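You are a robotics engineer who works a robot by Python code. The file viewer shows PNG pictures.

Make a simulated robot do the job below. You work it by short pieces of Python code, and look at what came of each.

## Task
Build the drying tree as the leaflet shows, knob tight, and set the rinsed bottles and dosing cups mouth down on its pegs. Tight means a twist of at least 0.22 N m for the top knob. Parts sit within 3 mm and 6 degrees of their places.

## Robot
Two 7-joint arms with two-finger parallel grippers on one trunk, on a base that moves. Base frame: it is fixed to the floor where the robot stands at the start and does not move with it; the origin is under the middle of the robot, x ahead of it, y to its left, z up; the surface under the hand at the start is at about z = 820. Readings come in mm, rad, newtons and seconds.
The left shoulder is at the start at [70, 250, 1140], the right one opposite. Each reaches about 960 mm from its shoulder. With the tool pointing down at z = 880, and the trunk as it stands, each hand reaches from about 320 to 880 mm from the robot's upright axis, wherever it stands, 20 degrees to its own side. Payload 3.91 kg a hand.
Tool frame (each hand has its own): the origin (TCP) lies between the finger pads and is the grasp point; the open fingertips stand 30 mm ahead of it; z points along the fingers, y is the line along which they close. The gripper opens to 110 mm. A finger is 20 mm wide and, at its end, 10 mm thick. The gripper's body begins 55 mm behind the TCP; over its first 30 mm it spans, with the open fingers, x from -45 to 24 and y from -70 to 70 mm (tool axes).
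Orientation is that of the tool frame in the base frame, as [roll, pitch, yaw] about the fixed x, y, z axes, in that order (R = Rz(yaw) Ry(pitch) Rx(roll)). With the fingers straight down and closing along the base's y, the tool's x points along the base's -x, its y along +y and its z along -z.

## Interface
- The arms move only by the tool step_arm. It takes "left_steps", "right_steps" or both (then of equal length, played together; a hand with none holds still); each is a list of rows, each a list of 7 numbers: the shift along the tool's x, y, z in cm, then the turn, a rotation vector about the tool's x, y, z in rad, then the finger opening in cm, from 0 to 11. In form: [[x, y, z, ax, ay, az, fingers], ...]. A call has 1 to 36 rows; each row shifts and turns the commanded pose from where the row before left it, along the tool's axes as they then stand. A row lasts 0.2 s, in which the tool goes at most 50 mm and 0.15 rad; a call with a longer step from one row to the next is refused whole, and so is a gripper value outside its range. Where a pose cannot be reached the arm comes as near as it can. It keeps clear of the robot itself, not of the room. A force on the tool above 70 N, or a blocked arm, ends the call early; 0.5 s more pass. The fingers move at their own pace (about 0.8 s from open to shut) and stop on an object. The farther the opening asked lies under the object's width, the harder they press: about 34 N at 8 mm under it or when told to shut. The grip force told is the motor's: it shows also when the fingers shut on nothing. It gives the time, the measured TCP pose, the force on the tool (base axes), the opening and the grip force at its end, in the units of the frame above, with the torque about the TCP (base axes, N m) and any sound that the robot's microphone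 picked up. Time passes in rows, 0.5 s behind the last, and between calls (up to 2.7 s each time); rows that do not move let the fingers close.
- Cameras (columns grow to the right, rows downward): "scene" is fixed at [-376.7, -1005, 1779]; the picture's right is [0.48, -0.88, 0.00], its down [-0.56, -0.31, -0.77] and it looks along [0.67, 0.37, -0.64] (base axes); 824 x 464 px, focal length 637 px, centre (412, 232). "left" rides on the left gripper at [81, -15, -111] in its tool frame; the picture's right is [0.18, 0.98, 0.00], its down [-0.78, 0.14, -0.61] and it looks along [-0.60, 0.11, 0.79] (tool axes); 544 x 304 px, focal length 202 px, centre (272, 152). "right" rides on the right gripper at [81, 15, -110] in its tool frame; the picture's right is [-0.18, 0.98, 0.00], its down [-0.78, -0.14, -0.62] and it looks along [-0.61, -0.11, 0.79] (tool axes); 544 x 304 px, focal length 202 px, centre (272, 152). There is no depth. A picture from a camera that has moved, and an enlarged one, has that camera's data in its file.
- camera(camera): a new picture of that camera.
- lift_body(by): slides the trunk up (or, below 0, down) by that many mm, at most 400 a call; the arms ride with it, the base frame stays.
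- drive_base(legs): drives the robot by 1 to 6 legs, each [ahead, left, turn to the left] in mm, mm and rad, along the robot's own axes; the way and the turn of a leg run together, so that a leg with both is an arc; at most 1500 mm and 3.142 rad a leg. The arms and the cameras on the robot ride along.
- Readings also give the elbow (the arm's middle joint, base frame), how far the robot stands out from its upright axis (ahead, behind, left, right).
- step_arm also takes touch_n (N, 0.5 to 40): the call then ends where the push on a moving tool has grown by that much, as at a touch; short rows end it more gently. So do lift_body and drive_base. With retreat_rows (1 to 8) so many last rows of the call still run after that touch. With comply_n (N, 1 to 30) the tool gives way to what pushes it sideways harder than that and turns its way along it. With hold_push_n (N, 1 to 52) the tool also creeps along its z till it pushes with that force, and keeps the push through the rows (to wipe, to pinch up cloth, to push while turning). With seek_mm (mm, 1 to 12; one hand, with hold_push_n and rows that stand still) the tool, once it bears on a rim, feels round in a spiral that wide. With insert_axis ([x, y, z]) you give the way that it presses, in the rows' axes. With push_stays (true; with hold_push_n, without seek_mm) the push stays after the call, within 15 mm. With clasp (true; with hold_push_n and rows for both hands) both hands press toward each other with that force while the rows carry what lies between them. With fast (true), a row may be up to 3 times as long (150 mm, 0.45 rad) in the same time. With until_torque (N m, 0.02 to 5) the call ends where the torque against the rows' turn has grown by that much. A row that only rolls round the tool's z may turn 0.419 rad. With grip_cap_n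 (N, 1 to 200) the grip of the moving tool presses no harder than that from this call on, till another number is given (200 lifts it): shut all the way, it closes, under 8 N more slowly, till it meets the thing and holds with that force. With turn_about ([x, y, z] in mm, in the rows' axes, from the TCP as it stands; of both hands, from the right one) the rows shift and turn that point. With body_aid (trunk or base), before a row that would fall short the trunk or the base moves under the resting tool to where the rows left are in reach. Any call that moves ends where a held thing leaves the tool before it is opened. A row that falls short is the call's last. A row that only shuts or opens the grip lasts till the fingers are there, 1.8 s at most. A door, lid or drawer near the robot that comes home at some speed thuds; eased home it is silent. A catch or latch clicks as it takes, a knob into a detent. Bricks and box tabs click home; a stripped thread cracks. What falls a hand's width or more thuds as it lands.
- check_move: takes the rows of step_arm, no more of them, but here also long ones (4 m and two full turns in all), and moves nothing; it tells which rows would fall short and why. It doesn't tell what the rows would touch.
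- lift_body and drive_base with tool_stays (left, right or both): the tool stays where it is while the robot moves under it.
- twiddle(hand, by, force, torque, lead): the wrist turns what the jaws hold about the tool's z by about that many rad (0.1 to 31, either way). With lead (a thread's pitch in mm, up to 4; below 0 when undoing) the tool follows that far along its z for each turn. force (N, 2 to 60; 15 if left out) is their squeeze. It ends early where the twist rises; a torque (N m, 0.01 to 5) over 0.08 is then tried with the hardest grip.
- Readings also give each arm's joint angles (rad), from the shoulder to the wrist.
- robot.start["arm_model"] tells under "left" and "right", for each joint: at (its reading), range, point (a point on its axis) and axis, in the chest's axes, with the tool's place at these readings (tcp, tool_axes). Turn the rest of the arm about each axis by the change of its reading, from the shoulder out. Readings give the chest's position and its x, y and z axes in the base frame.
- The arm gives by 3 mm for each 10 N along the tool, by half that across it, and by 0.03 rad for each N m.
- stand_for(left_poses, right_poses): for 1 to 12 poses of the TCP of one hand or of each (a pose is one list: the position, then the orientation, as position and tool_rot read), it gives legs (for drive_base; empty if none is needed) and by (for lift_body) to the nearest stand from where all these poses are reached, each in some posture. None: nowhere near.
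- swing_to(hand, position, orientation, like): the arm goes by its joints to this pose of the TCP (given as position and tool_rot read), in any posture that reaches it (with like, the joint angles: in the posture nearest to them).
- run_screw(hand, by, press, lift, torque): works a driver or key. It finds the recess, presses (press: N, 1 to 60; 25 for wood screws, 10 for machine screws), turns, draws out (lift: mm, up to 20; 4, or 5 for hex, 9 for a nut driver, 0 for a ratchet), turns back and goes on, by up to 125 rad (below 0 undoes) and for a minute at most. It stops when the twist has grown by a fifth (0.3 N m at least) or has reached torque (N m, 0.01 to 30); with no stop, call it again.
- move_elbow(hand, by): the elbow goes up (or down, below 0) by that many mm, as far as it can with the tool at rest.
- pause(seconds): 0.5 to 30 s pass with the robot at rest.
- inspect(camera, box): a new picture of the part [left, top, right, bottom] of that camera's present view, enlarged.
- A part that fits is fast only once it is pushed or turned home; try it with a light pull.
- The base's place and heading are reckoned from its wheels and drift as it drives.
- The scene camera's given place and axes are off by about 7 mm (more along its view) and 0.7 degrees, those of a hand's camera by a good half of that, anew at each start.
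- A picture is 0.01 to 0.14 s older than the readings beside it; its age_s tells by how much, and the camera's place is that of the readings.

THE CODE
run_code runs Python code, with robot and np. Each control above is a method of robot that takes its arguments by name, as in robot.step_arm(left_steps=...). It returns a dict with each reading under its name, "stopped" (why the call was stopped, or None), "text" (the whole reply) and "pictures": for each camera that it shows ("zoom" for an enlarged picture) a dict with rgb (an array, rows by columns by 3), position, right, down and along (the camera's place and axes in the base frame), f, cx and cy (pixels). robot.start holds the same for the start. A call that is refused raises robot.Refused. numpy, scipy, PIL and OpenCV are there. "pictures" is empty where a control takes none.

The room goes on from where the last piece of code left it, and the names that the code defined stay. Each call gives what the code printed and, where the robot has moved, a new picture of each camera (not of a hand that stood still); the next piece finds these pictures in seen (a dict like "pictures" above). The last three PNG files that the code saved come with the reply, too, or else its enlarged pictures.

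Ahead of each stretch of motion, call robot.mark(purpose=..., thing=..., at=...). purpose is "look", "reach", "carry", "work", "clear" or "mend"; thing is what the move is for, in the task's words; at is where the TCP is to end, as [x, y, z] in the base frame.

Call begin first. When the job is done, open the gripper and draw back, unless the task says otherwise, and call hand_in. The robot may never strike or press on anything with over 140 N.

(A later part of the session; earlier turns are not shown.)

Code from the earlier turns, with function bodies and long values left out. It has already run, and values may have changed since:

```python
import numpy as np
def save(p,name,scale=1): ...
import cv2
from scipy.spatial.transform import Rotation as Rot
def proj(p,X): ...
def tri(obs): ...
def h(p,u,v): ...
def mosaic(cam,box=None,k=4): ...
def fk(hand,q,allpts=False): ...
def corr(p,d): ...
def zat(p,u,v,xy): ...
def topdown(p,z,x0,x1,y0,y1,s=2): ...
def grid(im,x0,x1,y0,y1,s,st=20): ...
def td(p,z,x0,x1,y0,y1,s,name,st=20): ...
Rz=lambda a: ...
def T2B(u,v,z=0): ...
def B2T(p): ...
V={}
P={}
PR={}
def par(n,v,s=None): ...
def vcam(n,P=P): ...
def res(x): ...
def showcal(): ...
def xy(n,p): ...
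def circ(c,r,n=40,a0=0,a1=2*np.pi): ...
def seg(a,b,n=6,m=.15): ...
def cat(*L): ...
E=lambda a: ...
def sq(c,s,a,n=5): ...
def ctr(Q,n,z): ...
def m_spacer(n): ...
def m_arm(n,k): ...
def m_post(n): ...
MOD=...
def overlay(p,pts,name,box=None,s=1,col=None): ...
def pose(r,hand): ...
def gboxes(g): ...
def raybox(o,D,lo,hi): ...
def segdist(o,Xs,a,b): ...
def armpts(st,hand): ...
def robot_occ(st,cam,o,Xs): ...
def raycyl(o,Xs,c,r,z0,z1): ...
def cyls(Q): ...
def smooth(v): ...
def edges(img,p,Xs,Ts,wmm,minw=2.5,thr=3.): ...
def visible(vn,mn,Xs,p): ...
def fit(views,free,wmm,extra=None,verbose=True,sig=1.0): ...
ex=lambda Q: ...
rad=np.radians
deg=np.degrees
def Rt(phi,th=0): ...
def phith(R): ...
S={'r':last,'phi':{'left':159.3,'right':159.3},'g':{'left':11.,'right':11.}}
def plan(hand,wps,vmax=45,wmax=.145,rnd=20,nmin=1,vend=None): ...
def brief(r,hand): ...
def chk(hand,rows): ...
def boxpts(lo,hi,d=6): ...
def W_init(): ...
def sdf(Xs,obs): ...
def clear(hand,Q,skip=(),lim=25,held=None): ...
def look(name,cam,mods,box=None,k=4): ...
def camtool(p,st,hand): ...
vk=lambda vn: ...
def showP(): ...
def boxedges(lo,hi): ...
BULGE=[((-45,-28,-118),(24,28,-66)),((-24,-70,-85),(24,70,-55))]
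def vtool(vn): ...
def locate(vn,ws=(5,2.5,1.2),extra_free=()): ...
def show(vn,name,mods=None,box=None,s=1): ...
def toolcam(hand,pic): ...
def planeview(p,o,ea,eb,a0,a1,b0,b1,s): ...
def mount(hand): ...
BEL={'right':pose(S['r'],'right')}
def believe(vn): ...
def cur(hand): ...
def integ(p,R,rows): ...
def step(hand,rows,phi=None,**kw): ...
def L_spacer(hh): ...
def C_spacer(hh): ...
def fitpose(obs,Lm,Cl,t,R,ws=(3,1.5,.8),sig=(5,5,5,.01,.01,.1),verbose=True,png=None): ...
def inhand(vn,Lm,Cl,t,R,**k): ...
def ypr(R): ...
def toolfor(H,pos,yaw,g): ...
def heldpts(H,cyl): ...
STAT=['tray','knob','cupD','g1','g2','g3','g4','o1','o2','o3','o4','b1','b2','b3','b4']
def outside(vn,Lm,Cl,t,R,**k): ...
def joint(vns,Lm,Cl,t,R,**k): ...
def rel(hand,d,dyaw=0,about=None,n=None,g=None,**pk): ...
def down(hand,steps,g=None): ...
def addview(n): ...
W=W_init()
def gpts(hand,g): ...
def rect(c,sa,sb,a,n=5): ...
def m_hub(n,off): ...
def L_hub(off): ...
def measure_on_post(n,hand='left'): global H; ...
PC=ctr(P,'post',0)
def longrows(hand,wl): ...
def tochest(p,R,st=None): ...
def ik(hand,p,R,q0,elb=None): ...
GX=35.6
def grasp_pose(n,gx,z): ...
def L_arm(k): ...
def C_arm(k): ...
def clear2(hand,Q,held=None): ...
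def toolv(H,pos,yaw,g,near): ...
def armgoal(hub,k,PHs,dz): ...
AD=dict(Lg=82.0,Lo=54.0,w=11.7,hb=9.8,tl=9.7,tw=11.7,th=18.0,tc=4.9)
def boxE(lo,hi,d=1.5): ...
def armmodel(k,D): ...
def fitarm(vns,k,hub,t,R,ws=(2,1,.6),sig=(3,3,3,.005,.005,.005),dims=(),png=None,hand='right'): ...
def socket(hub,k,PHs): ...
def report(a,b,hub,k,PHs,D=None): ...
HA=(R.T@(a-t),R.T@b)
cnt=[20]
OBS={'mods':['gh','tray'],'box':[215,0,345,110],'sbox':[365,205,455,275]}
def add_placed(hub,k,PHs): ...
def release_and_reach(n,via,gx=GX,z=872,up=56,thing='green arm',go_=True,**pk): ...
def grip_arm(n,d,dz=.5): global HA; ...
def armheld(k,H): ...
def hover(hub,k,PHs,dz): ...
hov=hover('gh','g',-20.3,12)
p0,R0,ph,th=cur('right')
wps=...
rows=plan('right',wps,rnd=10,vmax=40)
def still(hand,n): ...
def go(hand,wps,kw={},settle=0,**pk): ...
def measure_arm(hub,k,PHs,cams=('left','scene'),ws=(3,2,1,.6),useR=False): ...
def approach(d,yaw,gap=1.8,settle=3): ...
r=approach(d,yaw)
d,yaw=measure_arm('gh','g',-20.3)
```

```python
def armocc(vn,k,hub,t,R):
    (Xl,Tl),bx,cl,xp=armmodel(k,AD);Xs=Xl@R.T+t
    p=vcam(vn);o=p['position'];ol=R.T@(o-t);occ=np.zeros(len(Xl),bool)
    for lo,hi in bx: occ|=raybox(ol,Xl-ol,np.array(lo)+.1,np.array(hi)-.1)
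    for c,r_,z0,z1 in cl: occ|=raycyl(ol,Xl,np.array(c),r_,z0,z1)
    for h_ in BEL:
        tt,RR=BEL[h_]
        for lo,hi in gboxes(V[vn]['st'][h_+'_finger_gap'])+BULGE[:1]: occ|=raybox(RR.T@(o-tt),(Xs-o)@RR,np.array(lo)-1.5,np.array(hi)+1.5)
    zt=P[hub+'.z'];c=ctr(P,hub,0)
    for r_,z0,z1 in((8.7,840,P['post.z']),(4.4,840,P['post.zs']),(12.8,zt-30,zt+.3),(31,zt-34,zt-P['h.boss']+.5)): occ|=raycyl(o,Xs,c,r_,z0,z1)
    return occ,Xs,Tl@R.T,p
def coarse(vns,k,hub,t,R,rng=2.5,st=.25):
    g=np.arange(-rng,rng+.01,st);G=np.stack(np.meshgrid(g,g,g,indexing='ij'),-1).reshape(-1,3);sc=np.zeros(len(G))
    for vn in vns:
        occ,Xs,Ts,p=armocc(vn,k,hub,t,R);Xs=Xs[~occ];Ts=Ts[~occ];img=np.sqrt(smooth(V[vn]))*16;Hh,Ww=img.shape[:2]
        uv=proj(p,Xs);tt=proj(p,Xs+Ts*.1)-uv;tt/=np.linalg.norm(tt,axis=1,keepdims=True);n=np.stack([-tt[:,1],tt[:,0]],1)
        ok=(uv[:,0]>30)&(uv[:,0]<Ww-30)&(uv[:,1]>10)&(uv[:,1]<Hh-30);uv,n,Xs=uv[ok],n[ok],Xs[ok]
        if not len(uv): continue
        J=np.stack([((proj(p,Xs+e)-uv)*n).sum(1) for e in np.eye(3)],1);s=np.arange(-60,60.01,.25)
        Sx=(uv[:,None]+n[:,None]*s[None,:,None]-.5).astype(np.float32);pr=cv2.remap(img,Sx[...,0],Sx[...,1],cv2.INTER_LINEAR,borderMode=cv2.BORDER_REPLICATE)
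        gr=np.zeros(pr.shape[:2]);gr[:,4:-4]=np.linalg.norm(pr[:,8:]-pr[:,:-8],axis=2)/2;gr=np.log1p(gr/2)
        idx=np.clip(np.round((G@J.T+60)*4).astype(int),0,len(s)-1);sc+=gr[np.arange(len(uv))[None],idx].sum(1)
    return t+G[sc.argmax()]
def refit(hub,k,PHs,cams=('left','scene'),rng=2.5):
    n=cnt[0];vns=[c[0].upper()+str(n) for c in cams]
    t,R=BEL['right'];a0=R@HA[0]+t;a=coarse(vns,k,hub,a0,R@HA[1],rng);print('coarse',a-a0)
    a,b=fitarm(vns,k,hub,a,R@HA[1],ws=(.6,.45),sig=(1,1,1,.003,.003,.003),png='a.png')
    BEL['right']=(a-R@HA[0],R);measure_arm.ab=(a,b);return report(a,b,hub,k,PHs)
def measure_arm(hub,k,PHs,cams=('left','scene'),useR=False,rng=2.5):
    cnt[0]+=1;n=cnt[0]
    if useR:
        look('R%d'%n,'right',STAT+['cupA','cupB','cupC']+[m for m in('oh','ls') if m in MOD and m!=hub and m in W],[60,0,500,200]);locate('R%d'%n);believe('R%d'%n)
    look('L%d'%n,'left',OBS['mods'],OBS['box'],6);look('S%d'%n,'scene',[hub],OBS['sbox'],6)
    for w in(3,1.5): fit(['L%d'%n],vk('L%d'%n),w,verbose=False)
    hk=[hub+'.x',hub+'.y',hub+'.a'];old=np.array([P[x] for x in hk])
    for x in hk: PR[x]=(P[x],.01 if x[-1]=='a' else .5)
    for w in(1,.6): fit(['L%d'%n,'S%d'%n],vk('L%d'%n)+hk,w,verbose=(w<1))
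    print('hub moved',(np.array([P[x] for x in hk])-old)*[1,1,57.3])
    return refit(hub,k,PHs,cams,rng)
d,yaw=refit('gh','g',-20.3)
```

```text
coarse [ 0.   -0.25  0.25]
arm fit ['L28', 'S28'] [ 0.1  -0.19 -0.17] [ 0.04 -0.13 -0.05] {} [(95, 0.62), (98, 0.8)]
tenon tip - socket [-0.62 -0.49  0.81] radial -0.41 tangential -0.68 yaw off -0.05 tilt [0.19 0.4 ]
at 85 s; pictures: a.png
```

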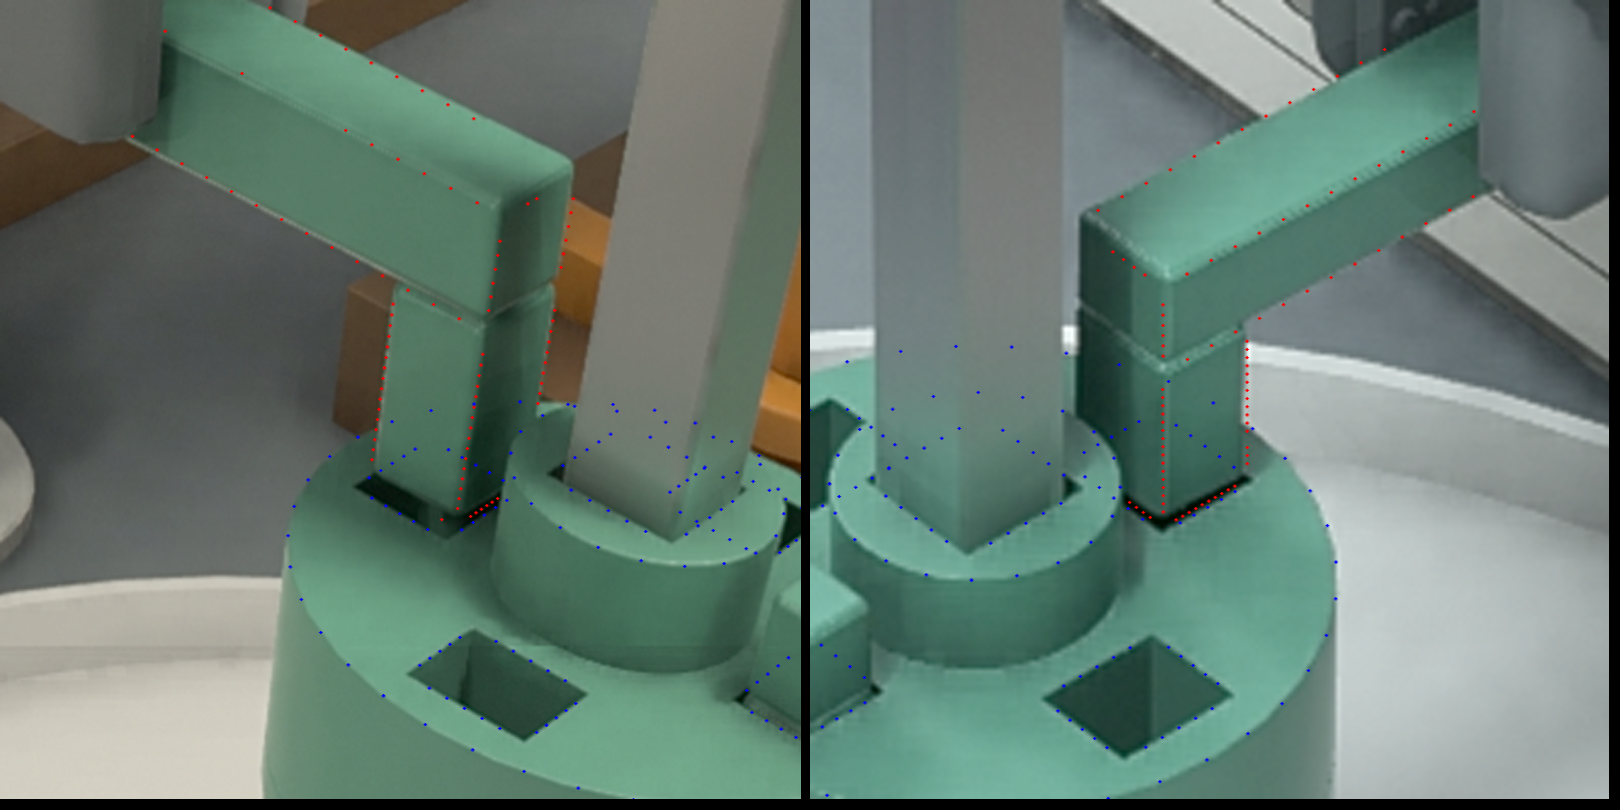

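```python
AD['th']=16.3
def insert(d,tn=5,settle=2):
    depth=d[2]+AD['th']+.3;pre=max(d[2],0)
    seq=[.6]*int(np.ceil((pre+1.2)/.6))+[.8,1.2,2];rest=depth-sum(seq)-2.2
    seq+=[rest/4]*4+[1.2,1,.8,.8,.7]
    return step('right',rel('right',[-d[0],-d[1],0],0,n=1)+still('right',settle)+down('right',seq),touch_n=tn)
r=insert(np.array([-.7,-.6,1.6]));d,yaw=measure_arm('gh','g',-20.3,rng=3.5)
```

```text
right t 88.8 pos [ 561.1 -537.2  945.6] phi/th -21.2 0.4 F [0.6, -0.5, 1.2] T [0.02, -0.02, -0.02] gap 10.6 33.9 stopped: None
    right joints allow a turn about the tool's z of: [1.745, -4.189]
    believed [ 563.9  -538.2   942.49] minus reading [ 2.8  -1.   -3.11]
L29 99 med|r| 0.17; S29 78 med|r| 0.18; 
hub moved [-0.17  0.3   0.01]
coarse [0.5 0.  2.5]
arm fit ['L29', 'S29'] [ 0.12 -0.06 -0.06] [ 0.   -0.09 -0.02] {} [(40, 0.69), (54, 0.75)]
tenon tip - socket [  0.67  -0.09 -16.44] radial 0.66 tangential 0.16 yaw off -0.03 tilt [0.15 0.44]
at 89 s; pictures: scene, right, a.png
```

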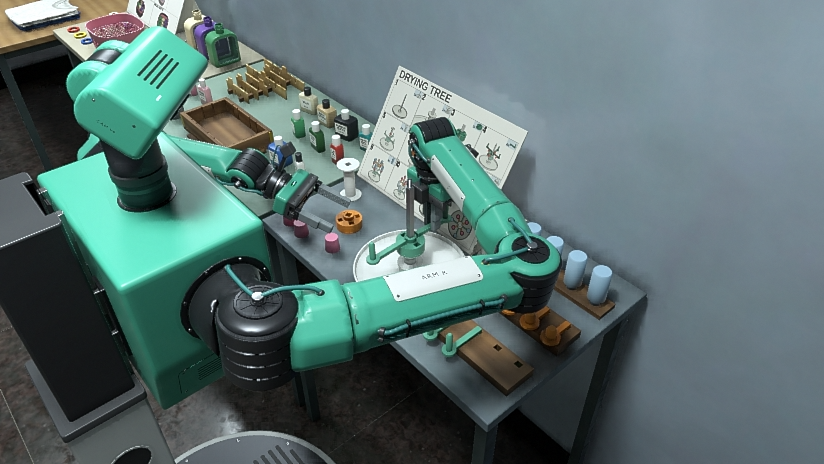

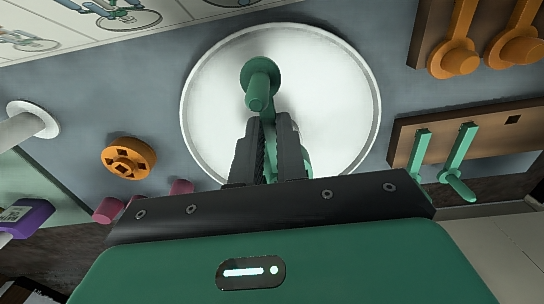

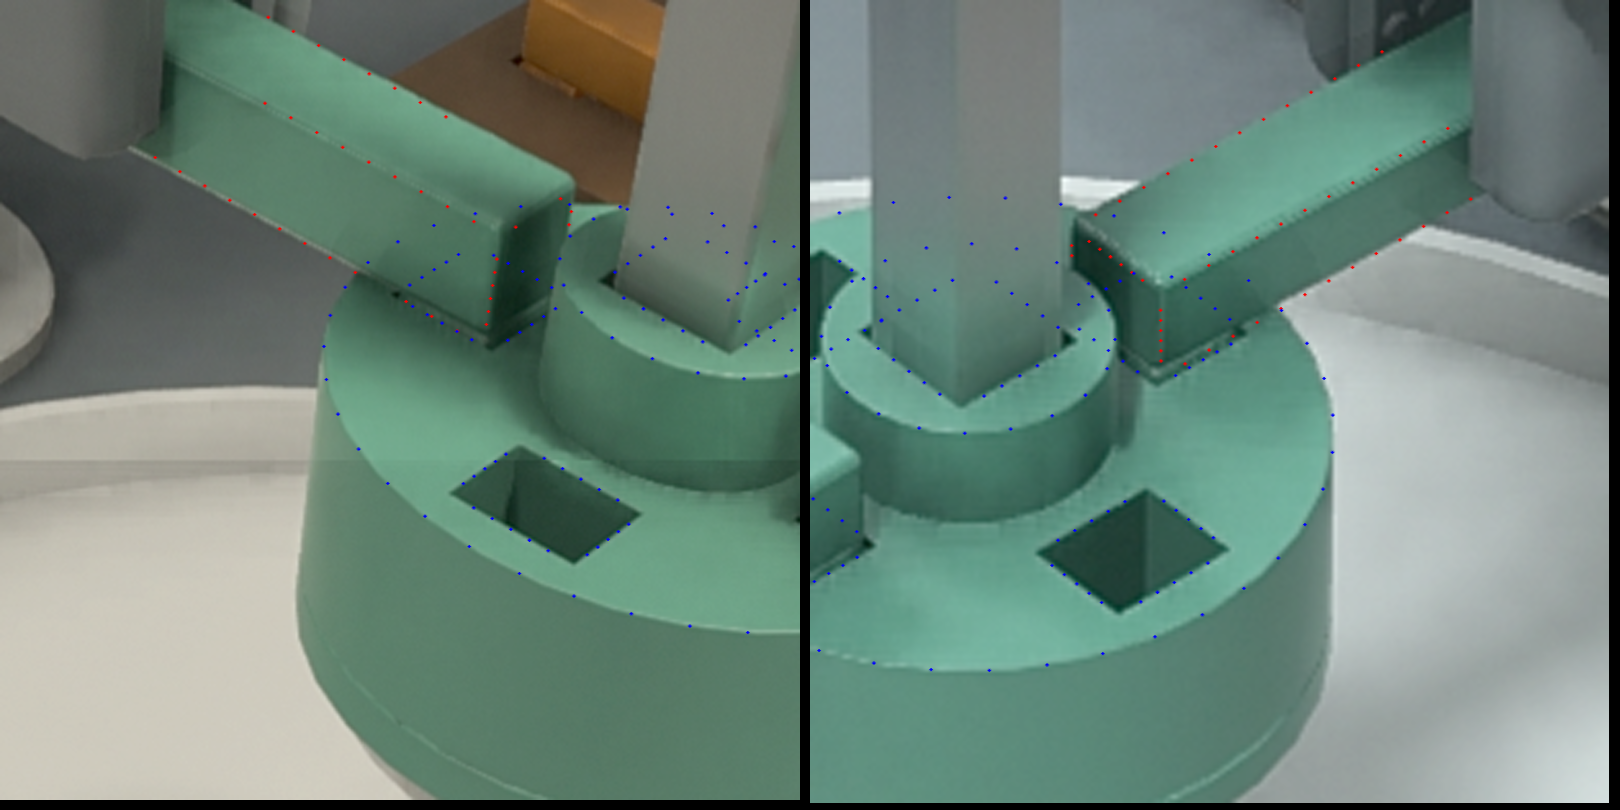

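```python
add_placed('gh','g',-20.3)
def rebase(hand,off=(0,0,0),th=0):
    p,R=pose(S['r'],hand);ph=cur(hand)[2];BEL[hand]=(p+np.array(off,float),Rt(ph,th))
rebase('right',(-.5,.8,-1.0));p0=cur('right')[0]
d=release_and_reach('g2',[(p0+T2B(14,-60,62),-8,0,3.0),(PC+T2B(0,-185,1000),75,0,3.0),(grasp_pose('g2',GX,955)+T2B(8,10,0),150,0,3.0)],go_=False)
```

```text
27 every row is in reach
clearance {('fing', 'Pg-20'): (8.1, 0.0), ('body', 'post'): (6.8, 0.7)}
to other hand 135.5
at 89 s; pictures: scene
```

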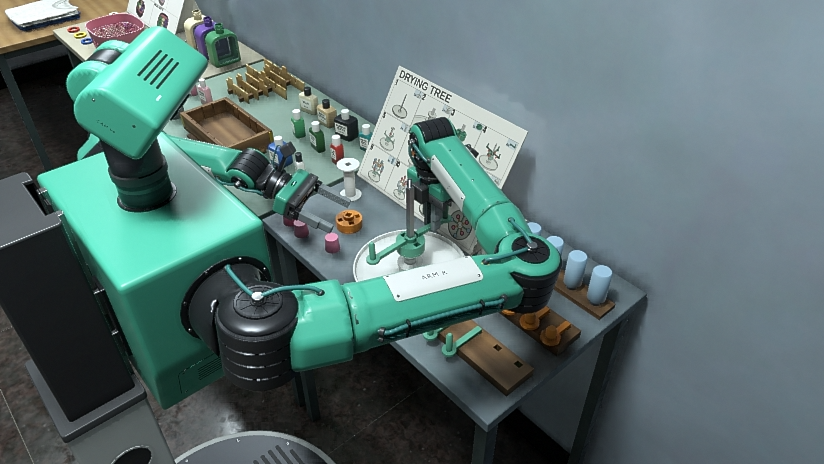

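```python
d=release_and_reach('g2',[(p0+T2B(14,-60,62),-8,0,3.0),(PC+T2B(0,-185,1000),75,0,3.0),(grasp_pose('g2',GX,955)+T2B(8,10,0),150,0,3.0)])
```

```text
27 every row is in reach
clearance {('fing', 'Pg-20'): (8.1, 0.0), ('body', 'post'): (6.8, 0.7)}
to other hand 135.5
right t 89.3 pos [ 560.3 -537.6  944.2] phi/th -21.0 0.4 F [0.2, 0.0, -0.7] T [0.01, -0.03, -0.03] gap 30.1 0.1 stopped: None
    right joints allow a turn about the tool's z of: [1.745, -4.189]
    believed [ 560.6 -536.4  944.6] minus reading [0.3 1.2 0.4]
right t 95.8 pos [ 358.4 -708.   872.3] phi/th 158.8 -0.1 F [0.8, -0.1, 0.3] T [-0.01, 0.0, -0.03] gap 30.1 0.0 stopped: None
    right joints allow a turn about the tool's z of: [5.061, -1.047]
    believed [ 360.   -705.36  872.  ] minus reading [ 1.6   2.64 -0.3 ]
R30 127 med|r| 0.52; 
R30 [-1.13 -1.47 -0.06  0.01  0.17  0.08]
tool seen at [ 357.6  -706.    872.96] [158.87   0.  ] minus reading [-0.8   2.    0.66]
grip point in tool [-2.01  1.45  0.97]
at 96 s; pictures: scene, right, a.png
```

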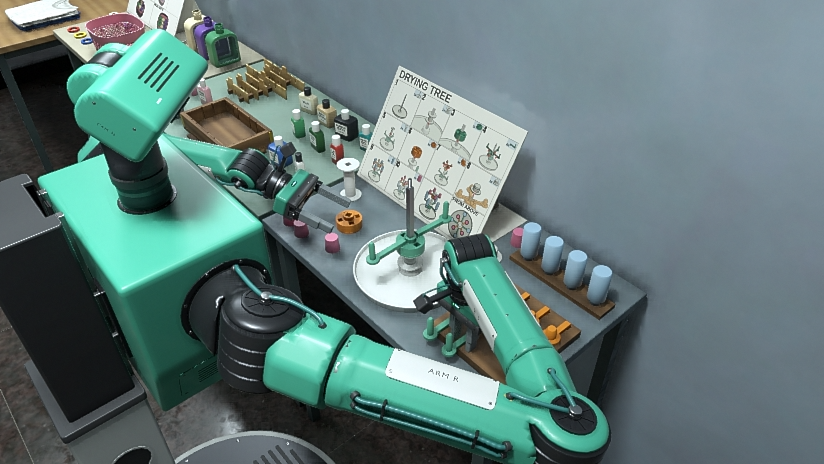

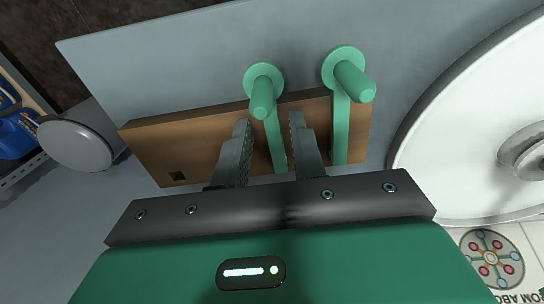

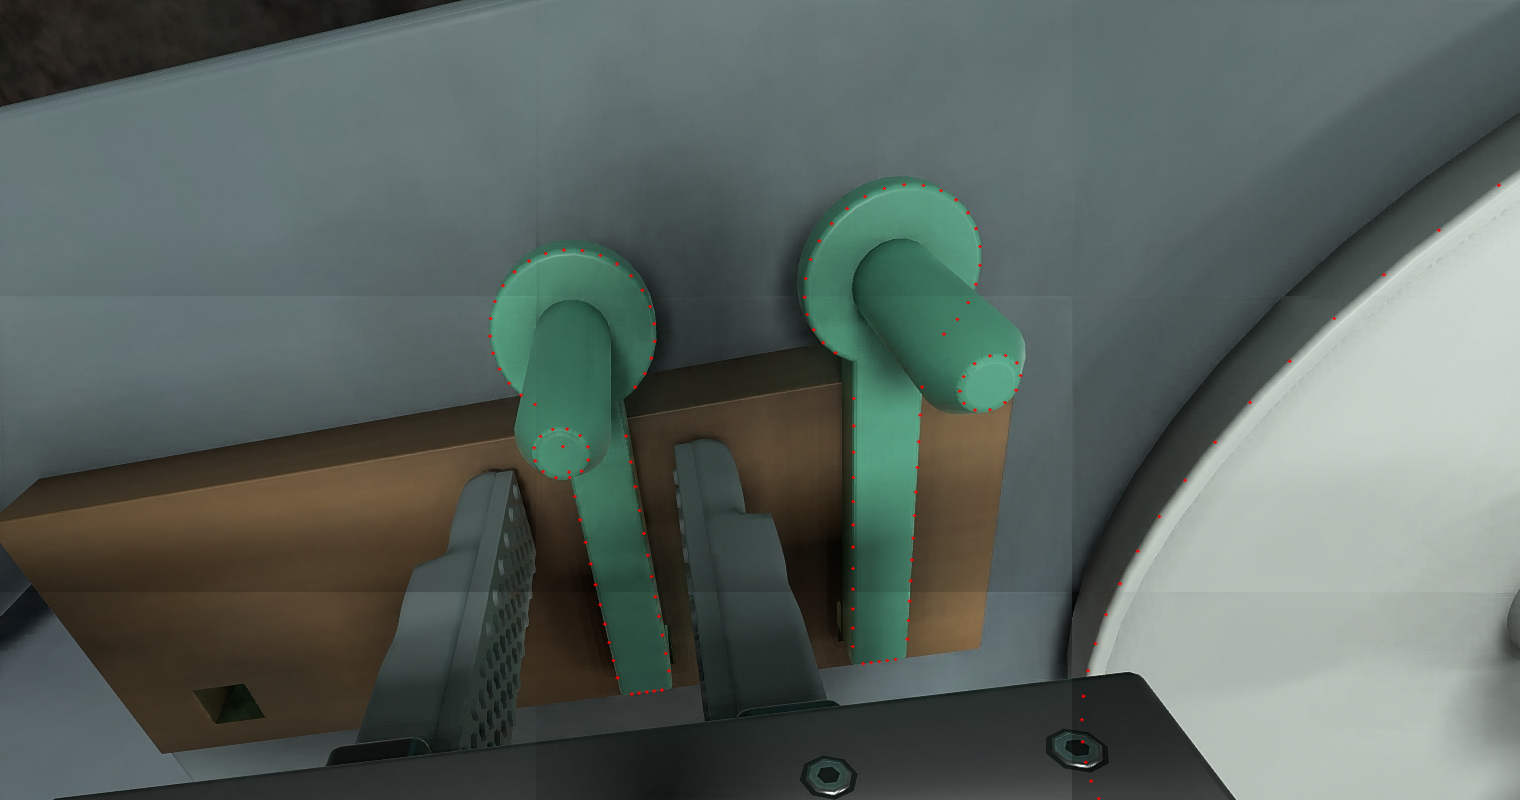

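```python
grip_arm('g2',d)
hov=hover('gh','g',69.7,13);p0,R0,ph,th=cur('right');print(hov)
def polar(r_,adeg,z): return PC+r_*E(rad(adeg))+[0,0,z]
wps=[(p0+[0,0,90],ph,0,0),(polar(125,195,1030),150,0,0),(polar(95,150,1030),128,0,0),(polar(78,105,1025),95,0,0),(hov[0]+T2B(0,3,32),*hov[1:]),hov]
rows=plan('right',wps,rnd=10,vmax=40);print(len(rows),chk('right',rows));clear('right',plan.Q,held=armheld('g',HA));clear2('right',plan.Q,armheld('g',HA))
```

```text
right t 96.4 pos [ 360.6 -705.3  871. ] phi/th 158.8 0.1 F [-1.3, -0.2, 2.7] T [0.02, 0.04, -0.02] gap 10.7 34.0 stopped: None
    right joints allow a turn about the tool's z of: [5.061, -1.047]
    believed [ 359.63 -705.19  871.5 ] minus reading [-0.97  0.11  0.5 ]
R31 72 med|r| 0.30; 
R31 [ 0.49 -0.6  -1.51 -0.07  0.11  0.15]
tool seen at [ 360.01 -704.98  871.1 ] [158.75  -0.03] minus reading [-0.59  0.32  0.1 ]
tenon in tool [-42.28  -0.09  24.08]
(array([ 527.17, -455.96,  973.3 ]), np.float64(68.99022366082251), 0, 0)
19 every row is in reach
clearance {('fing', 'table'): (24.8, 0.0), ('held', 'g1'): (24.1, 0.0), ('held', 'table'): (3.4, 0.0), ('held', 'post'): (8.1, 18.7), ('body', 'post'): (11.0, 18.7), ('held', 'hub'): (6.5, 18.7), ('held', 'Pg160'): (17.4, 18.7), ('held', 'Pg-20'): (16.7, 18.7)}
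to other hand 54.6
at 96 s; pictures: scene, right, b.png
```

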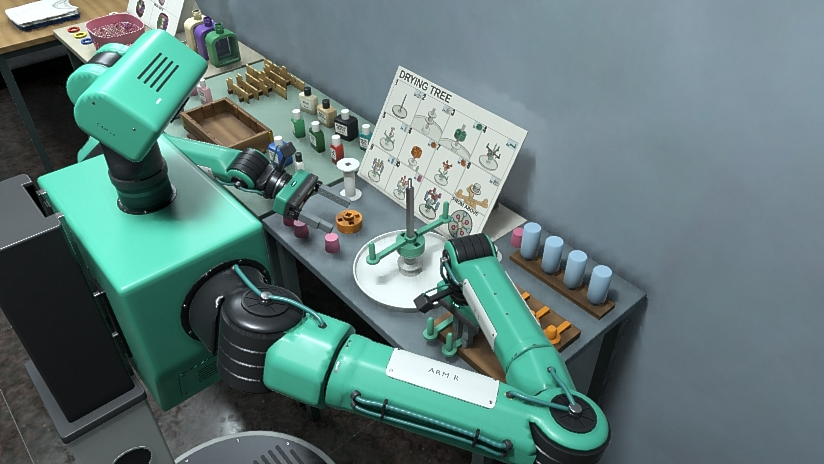

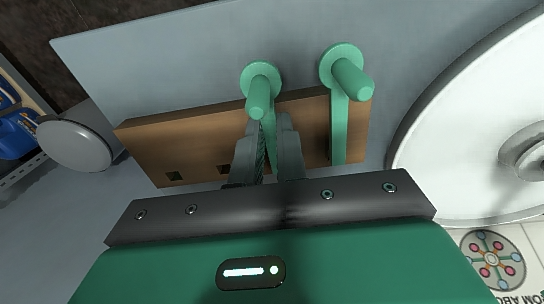

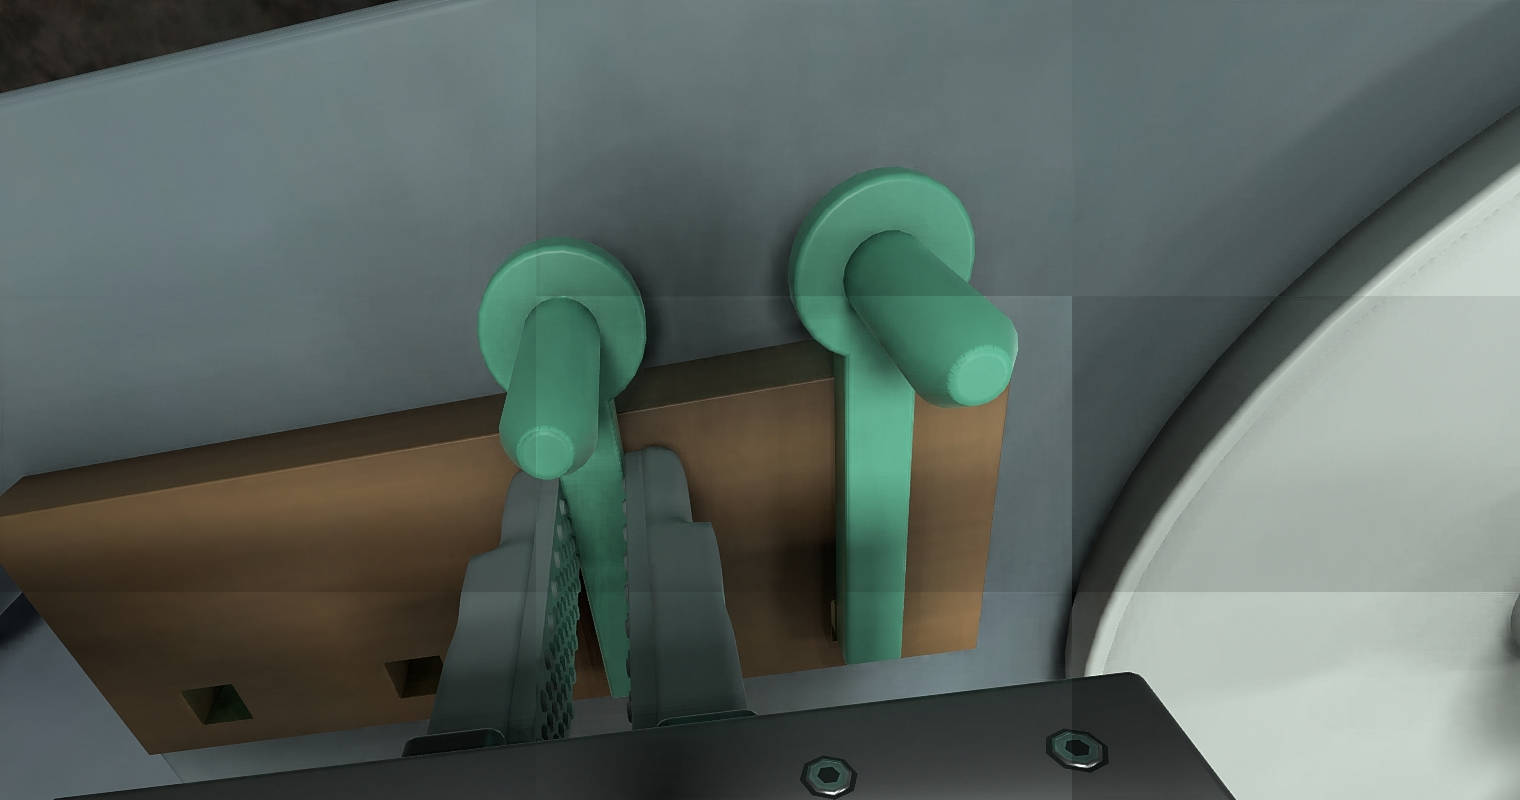

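```python
robot.mark(purpose='carry',thing='green arm',at=list(hov[0]-[0,0,29]))
r=go('right',wps,rnd=10,vmax=40,settle=2);print(r['right_joint angles'],r['right_elbow'])
d,yaw=measure_arm('gh','g',69.7,useR=True,rng=3)
```

```text
right t 101.5 pos [ 527.6 -454.8  971.5] phi/th 69.4 -0.2 F [-0.3, 0.1, -0.3] T [0.04, -0.01, 0.0] gap 10.7 34.2 stopped: None
    right joints allow a turn about the tool's z of: [3.142, -2.793]
    believed [ 527.17 -455.96  973.3 ] minus reading [-0.43 -1.16  1.8 ]
[1.567, 0.246, -1.511, 1.714, -1.569, 1.632, -0.105] [345.6, -775.7, 1140.8]
R32 78 med|r| 0.32; 
R32 [ 0.48 -1.19 -1.39  0.16 -0.23 -0.03]
tool seen at [ 531.03 -453.65  971.73] [69.28 -0.04] minus reading [3.43 1.15 0.23]
L32 57 med|r| 0.16; 
hub moved [-0.11 -0.02  0.01]
coarse [-0.5  0.  -1.5]
arm fit ['L32', 'S32'] [-0.01 -0.07 -0.01] [-0.07  0.02 -0.17] {} [(90, 0.42), (96, 0.29)]
tenon tip - socket [3.51 2.3  9.95] radial 3.39 tangential -2.47 yaw off 0.11 tilt [-0.16 -0.02]
at 102 s; pictures: scene, right, a.png
```

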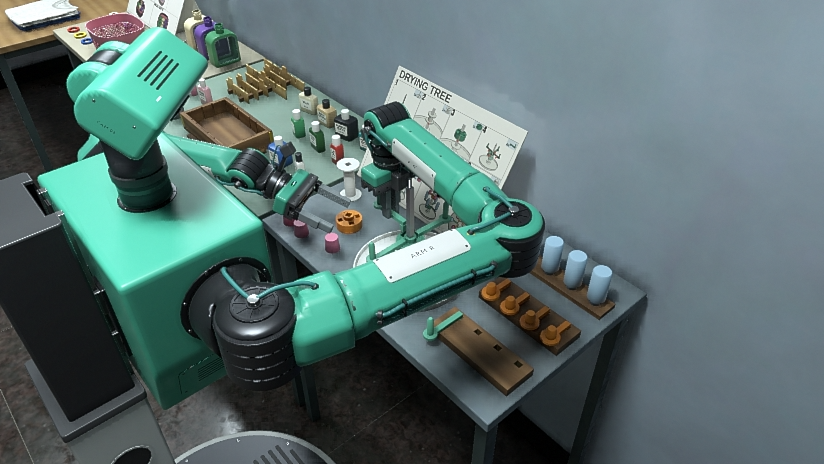

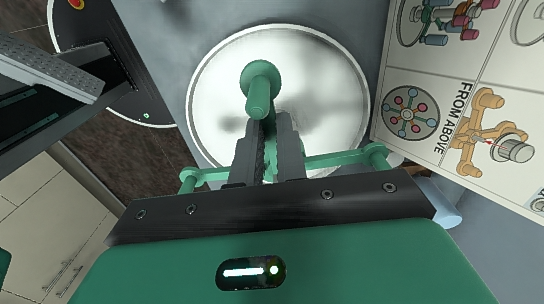

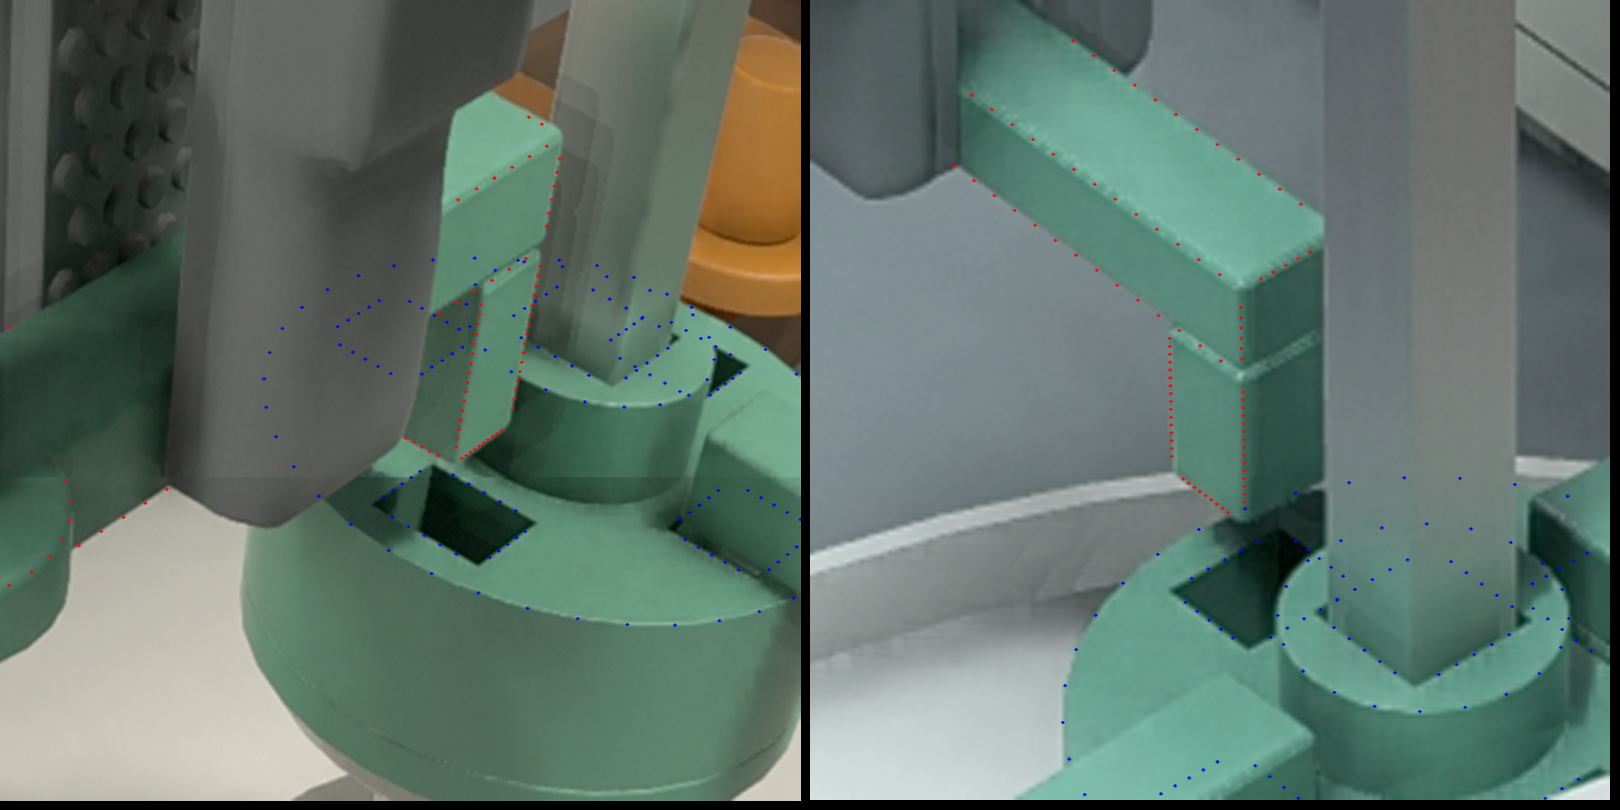

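```python
def robot_occ(st,cam,o,Xs):
    occ=np.zeros(len(Xs),bool)
    for hand in('left','right'):
        p,R=pose(st,hand);ol=R.T@(o-p);D=(Xs-o)@R
        B=gboxes(st[hand+'_finger_gap'])
        if cam!=hand:
            sy=15 if hand=='right' else -15;B.append(((40,sy-20,-148),(115,sy+20,-98)))
            J=armpts(st,hand)
            for a,b,rad_ in((J[1],J[3],52),(J[3],J[5],50)): occ|=segdist(o,Xs,a,b)<rad_
        for lo,hi in B: occ|=raybox(ol,D,np.array(lo)-2.5,np.array(hi)+2.5)
    return occ
r=approach(d,yaw,gap=2);d,yaw=measure_arm('gh','g',69.7)
```

```text
right t 102.9 pos [ 525.4 -456.4  963.4] phi/th 69.4 -0.3 F [0.8, 0.4, -0.2] T [0.0, 0.04, -0.01] gap 10.7 34.2 stopped: None
    right joints allow a turn about the tool's z of: [3.142, -2.793]
    believed [ 526.96 -455.92  962.27] minus reading [ 1.56  0.48 -1.13]
L33 52 med|r| 0.17; S33 31 med|r| 0.29; 
hub moved [-0.1  -0.01 -0.03]
coarse [-0.5 -0.5  0.5]
arm fit ['L33', 'S33'] [ 0.11 -0.03  0.13] [-0.07 -0.14 -0.15] {} [(94, 0.48), (91, 0.47)]
tenon tip - socket [-0.5  -0.64  2.63] radial -0.78 tangential 0.24 yaw off 0.16 tilt [-0.16 -0.18]
at 103 s; pictures: scene, right, a.png
```

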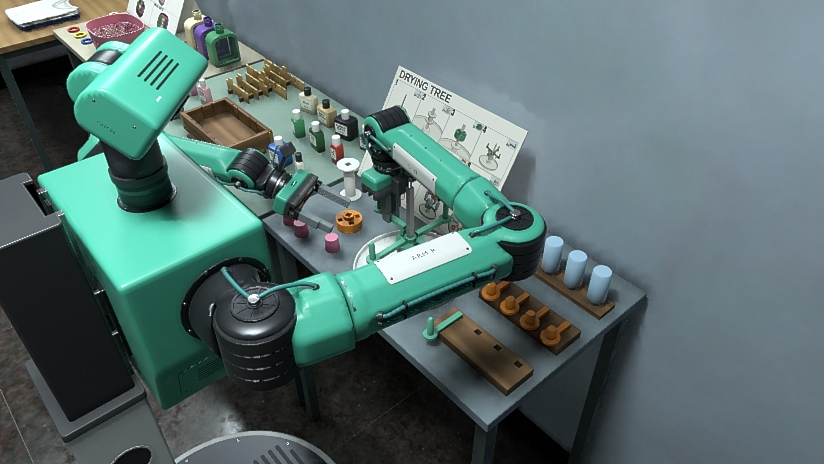

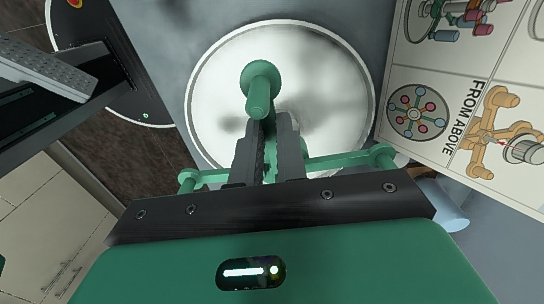

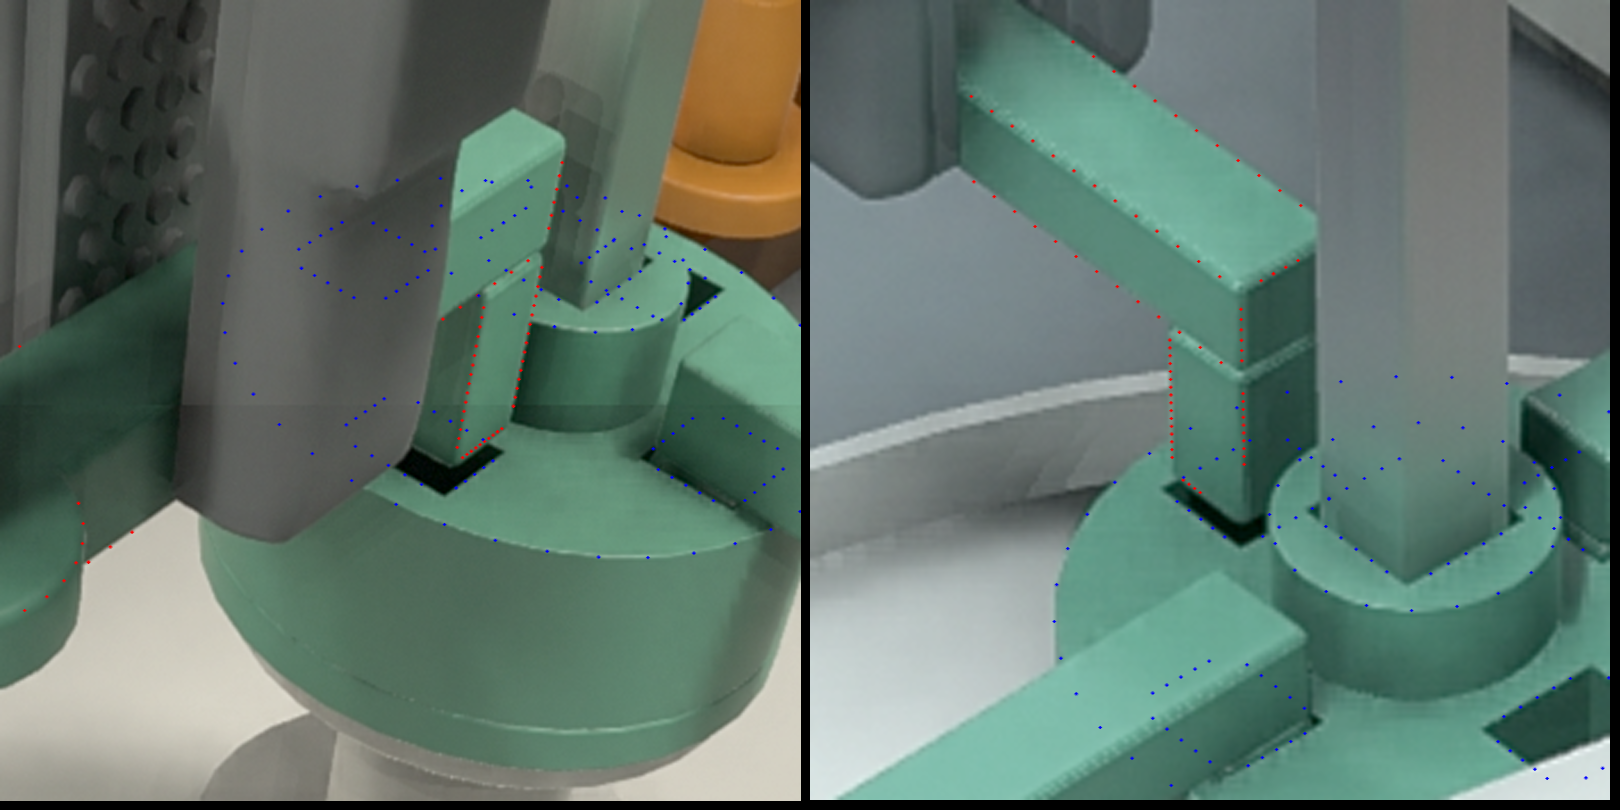

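```python
r=insert(d);d,yaw=measure_arm('gh','g',69.7,rng=3.5)
```

```text
right t 107.8 pos [ 524.8 -456.8  945.4] phi/th 69.4 -0.3 F [-0.2, -0.2, 0.5] T [0.0, -0.01, 0.0] gap 10.7 33.7 stopped: stopped in row 22 (right hand): the force on the tool changed by as much as was asked; the commanded pose now lies on the row's line, as far along as the tool got
    right joints allow a turn about the tool's z of: [3.142, -2.793]
    stopped in row 22 (right hand): the force on the tool changed by as much as was asked; the commanded pose now lies on the row's line, as far along as the tool got
    believed [ 525.8  -456.91  944.9 ] minus reading [ 1.   -0.11 -0.5 ]
L34 48 med|r| 0.20; S34 50 med|r| 0.31; 
hub moved [-0.19 -0.15  0.3 ]
coarse [ 0.75  0.5  -0.5 ]
arm fit ['L34', 'S34'] [-0.05  0.06 -0.16] [-0.02  0.04 -0.03] {} [(50, 0.8), (59, 0.33)]
tenon tip - socket [  0.06  -0.33 -16.03] radial -0.29 tangential -0.17 yaw off -0.02 tilt [-0.11  0.01]
at 108 s; pictures: scene, right, a.png
```

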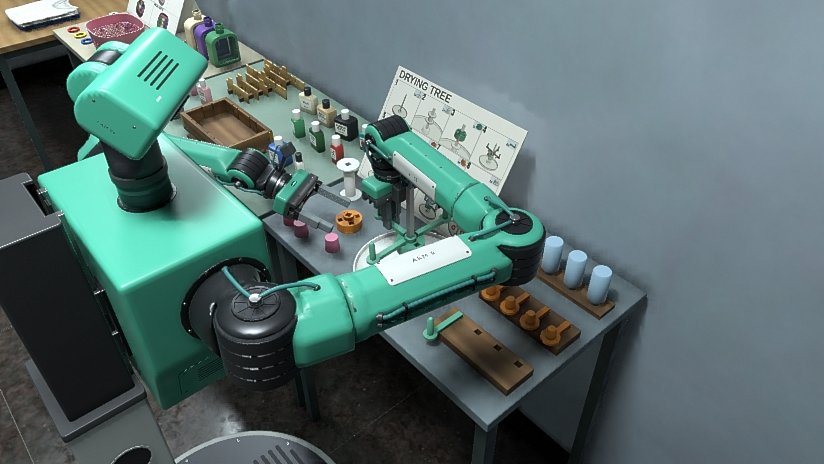

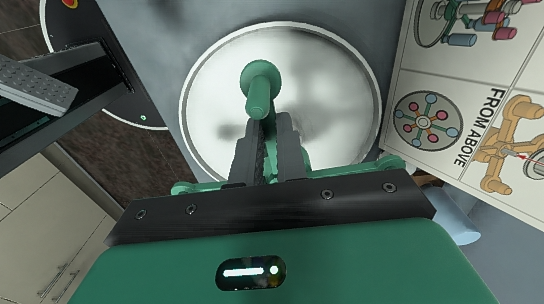

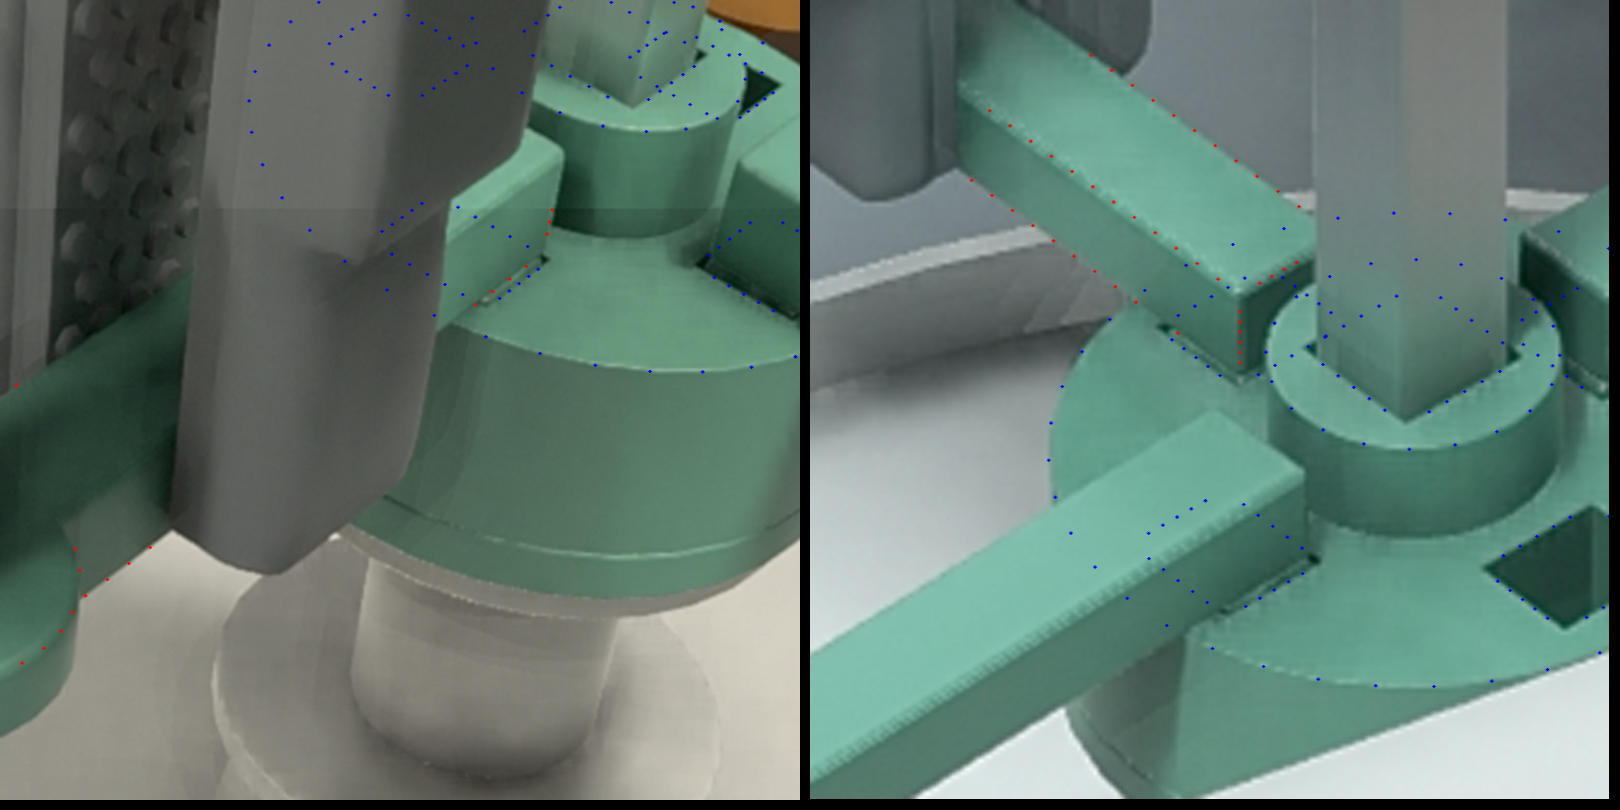

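```python
add_placed('gh','g',69.7)
rebase('right',(0,0.3,0));p0=cur('right')[0]
via=[(polar(78,105,1008),95,0,3.0),(polar(95,150,1010),128,0,3.0),(polar(135,200,1005),152,0,3.0)]
d=release_and_reach('g1',via,up=60,go_=False)
```

```text
18 every row is in reach
clearance {('fing', 'Pg70'): (7.3, 0.0), ('body', 'post'): (9.2, 1.4)}
to other hand 74.4
at 108 s; pictures: scene
```

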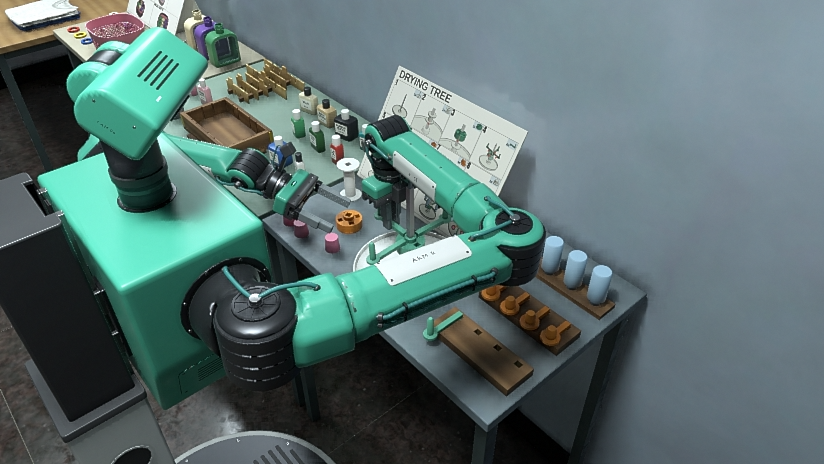

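```python
d=release_and_reach('g1',via,up=60)
```

```text
18 every row is in reach
clearance {('fing', 'Pg70'): (7.3, 0.0), ('body', 'post'): (9.2, 1.4)}
to other hand 74.4
right t 108.3 pos [ 525.2 -456.9  945.4] phi/th 69.4 -0.3 F [-0.2, 0.2, -0.3] T [-0.03, 0.01, 0.01] gap 30.0 0.2 stopped: None
    right joints allow a turn about the tool's z of: [3.142, -2.793]
    believed [ 524.8 -456.5  945.4] minus reading [-0.4  0.4  0. ]
right t 113.0 pos [ 377.5 -657.6  872.3] phi/th 159.5 -0.1 F [0.3, 0.0, 0.1] T [0.02, 0.0, -0.02] gap 30.0 0.0 stopped: None
    right joints allow a turn about the tool's z of: [4.887, -1.047]
    believed [ 378.51 -656.8   872.  ] minus reading [ 1.01  0.8  -0.3 ]
R35 76 med|r| 0.51; 
R35 [-0.72 -1.09  0.67  0.14  0.07  0.01]
tool seen at [ 377.38 -656.89  872.58] [159.41  -0.03] minus reading [-0.12  0.71  0.28]
grip point in tool [-1.02  0.49  0.58]
at 113 s; pictures: scene, right, a.png
```

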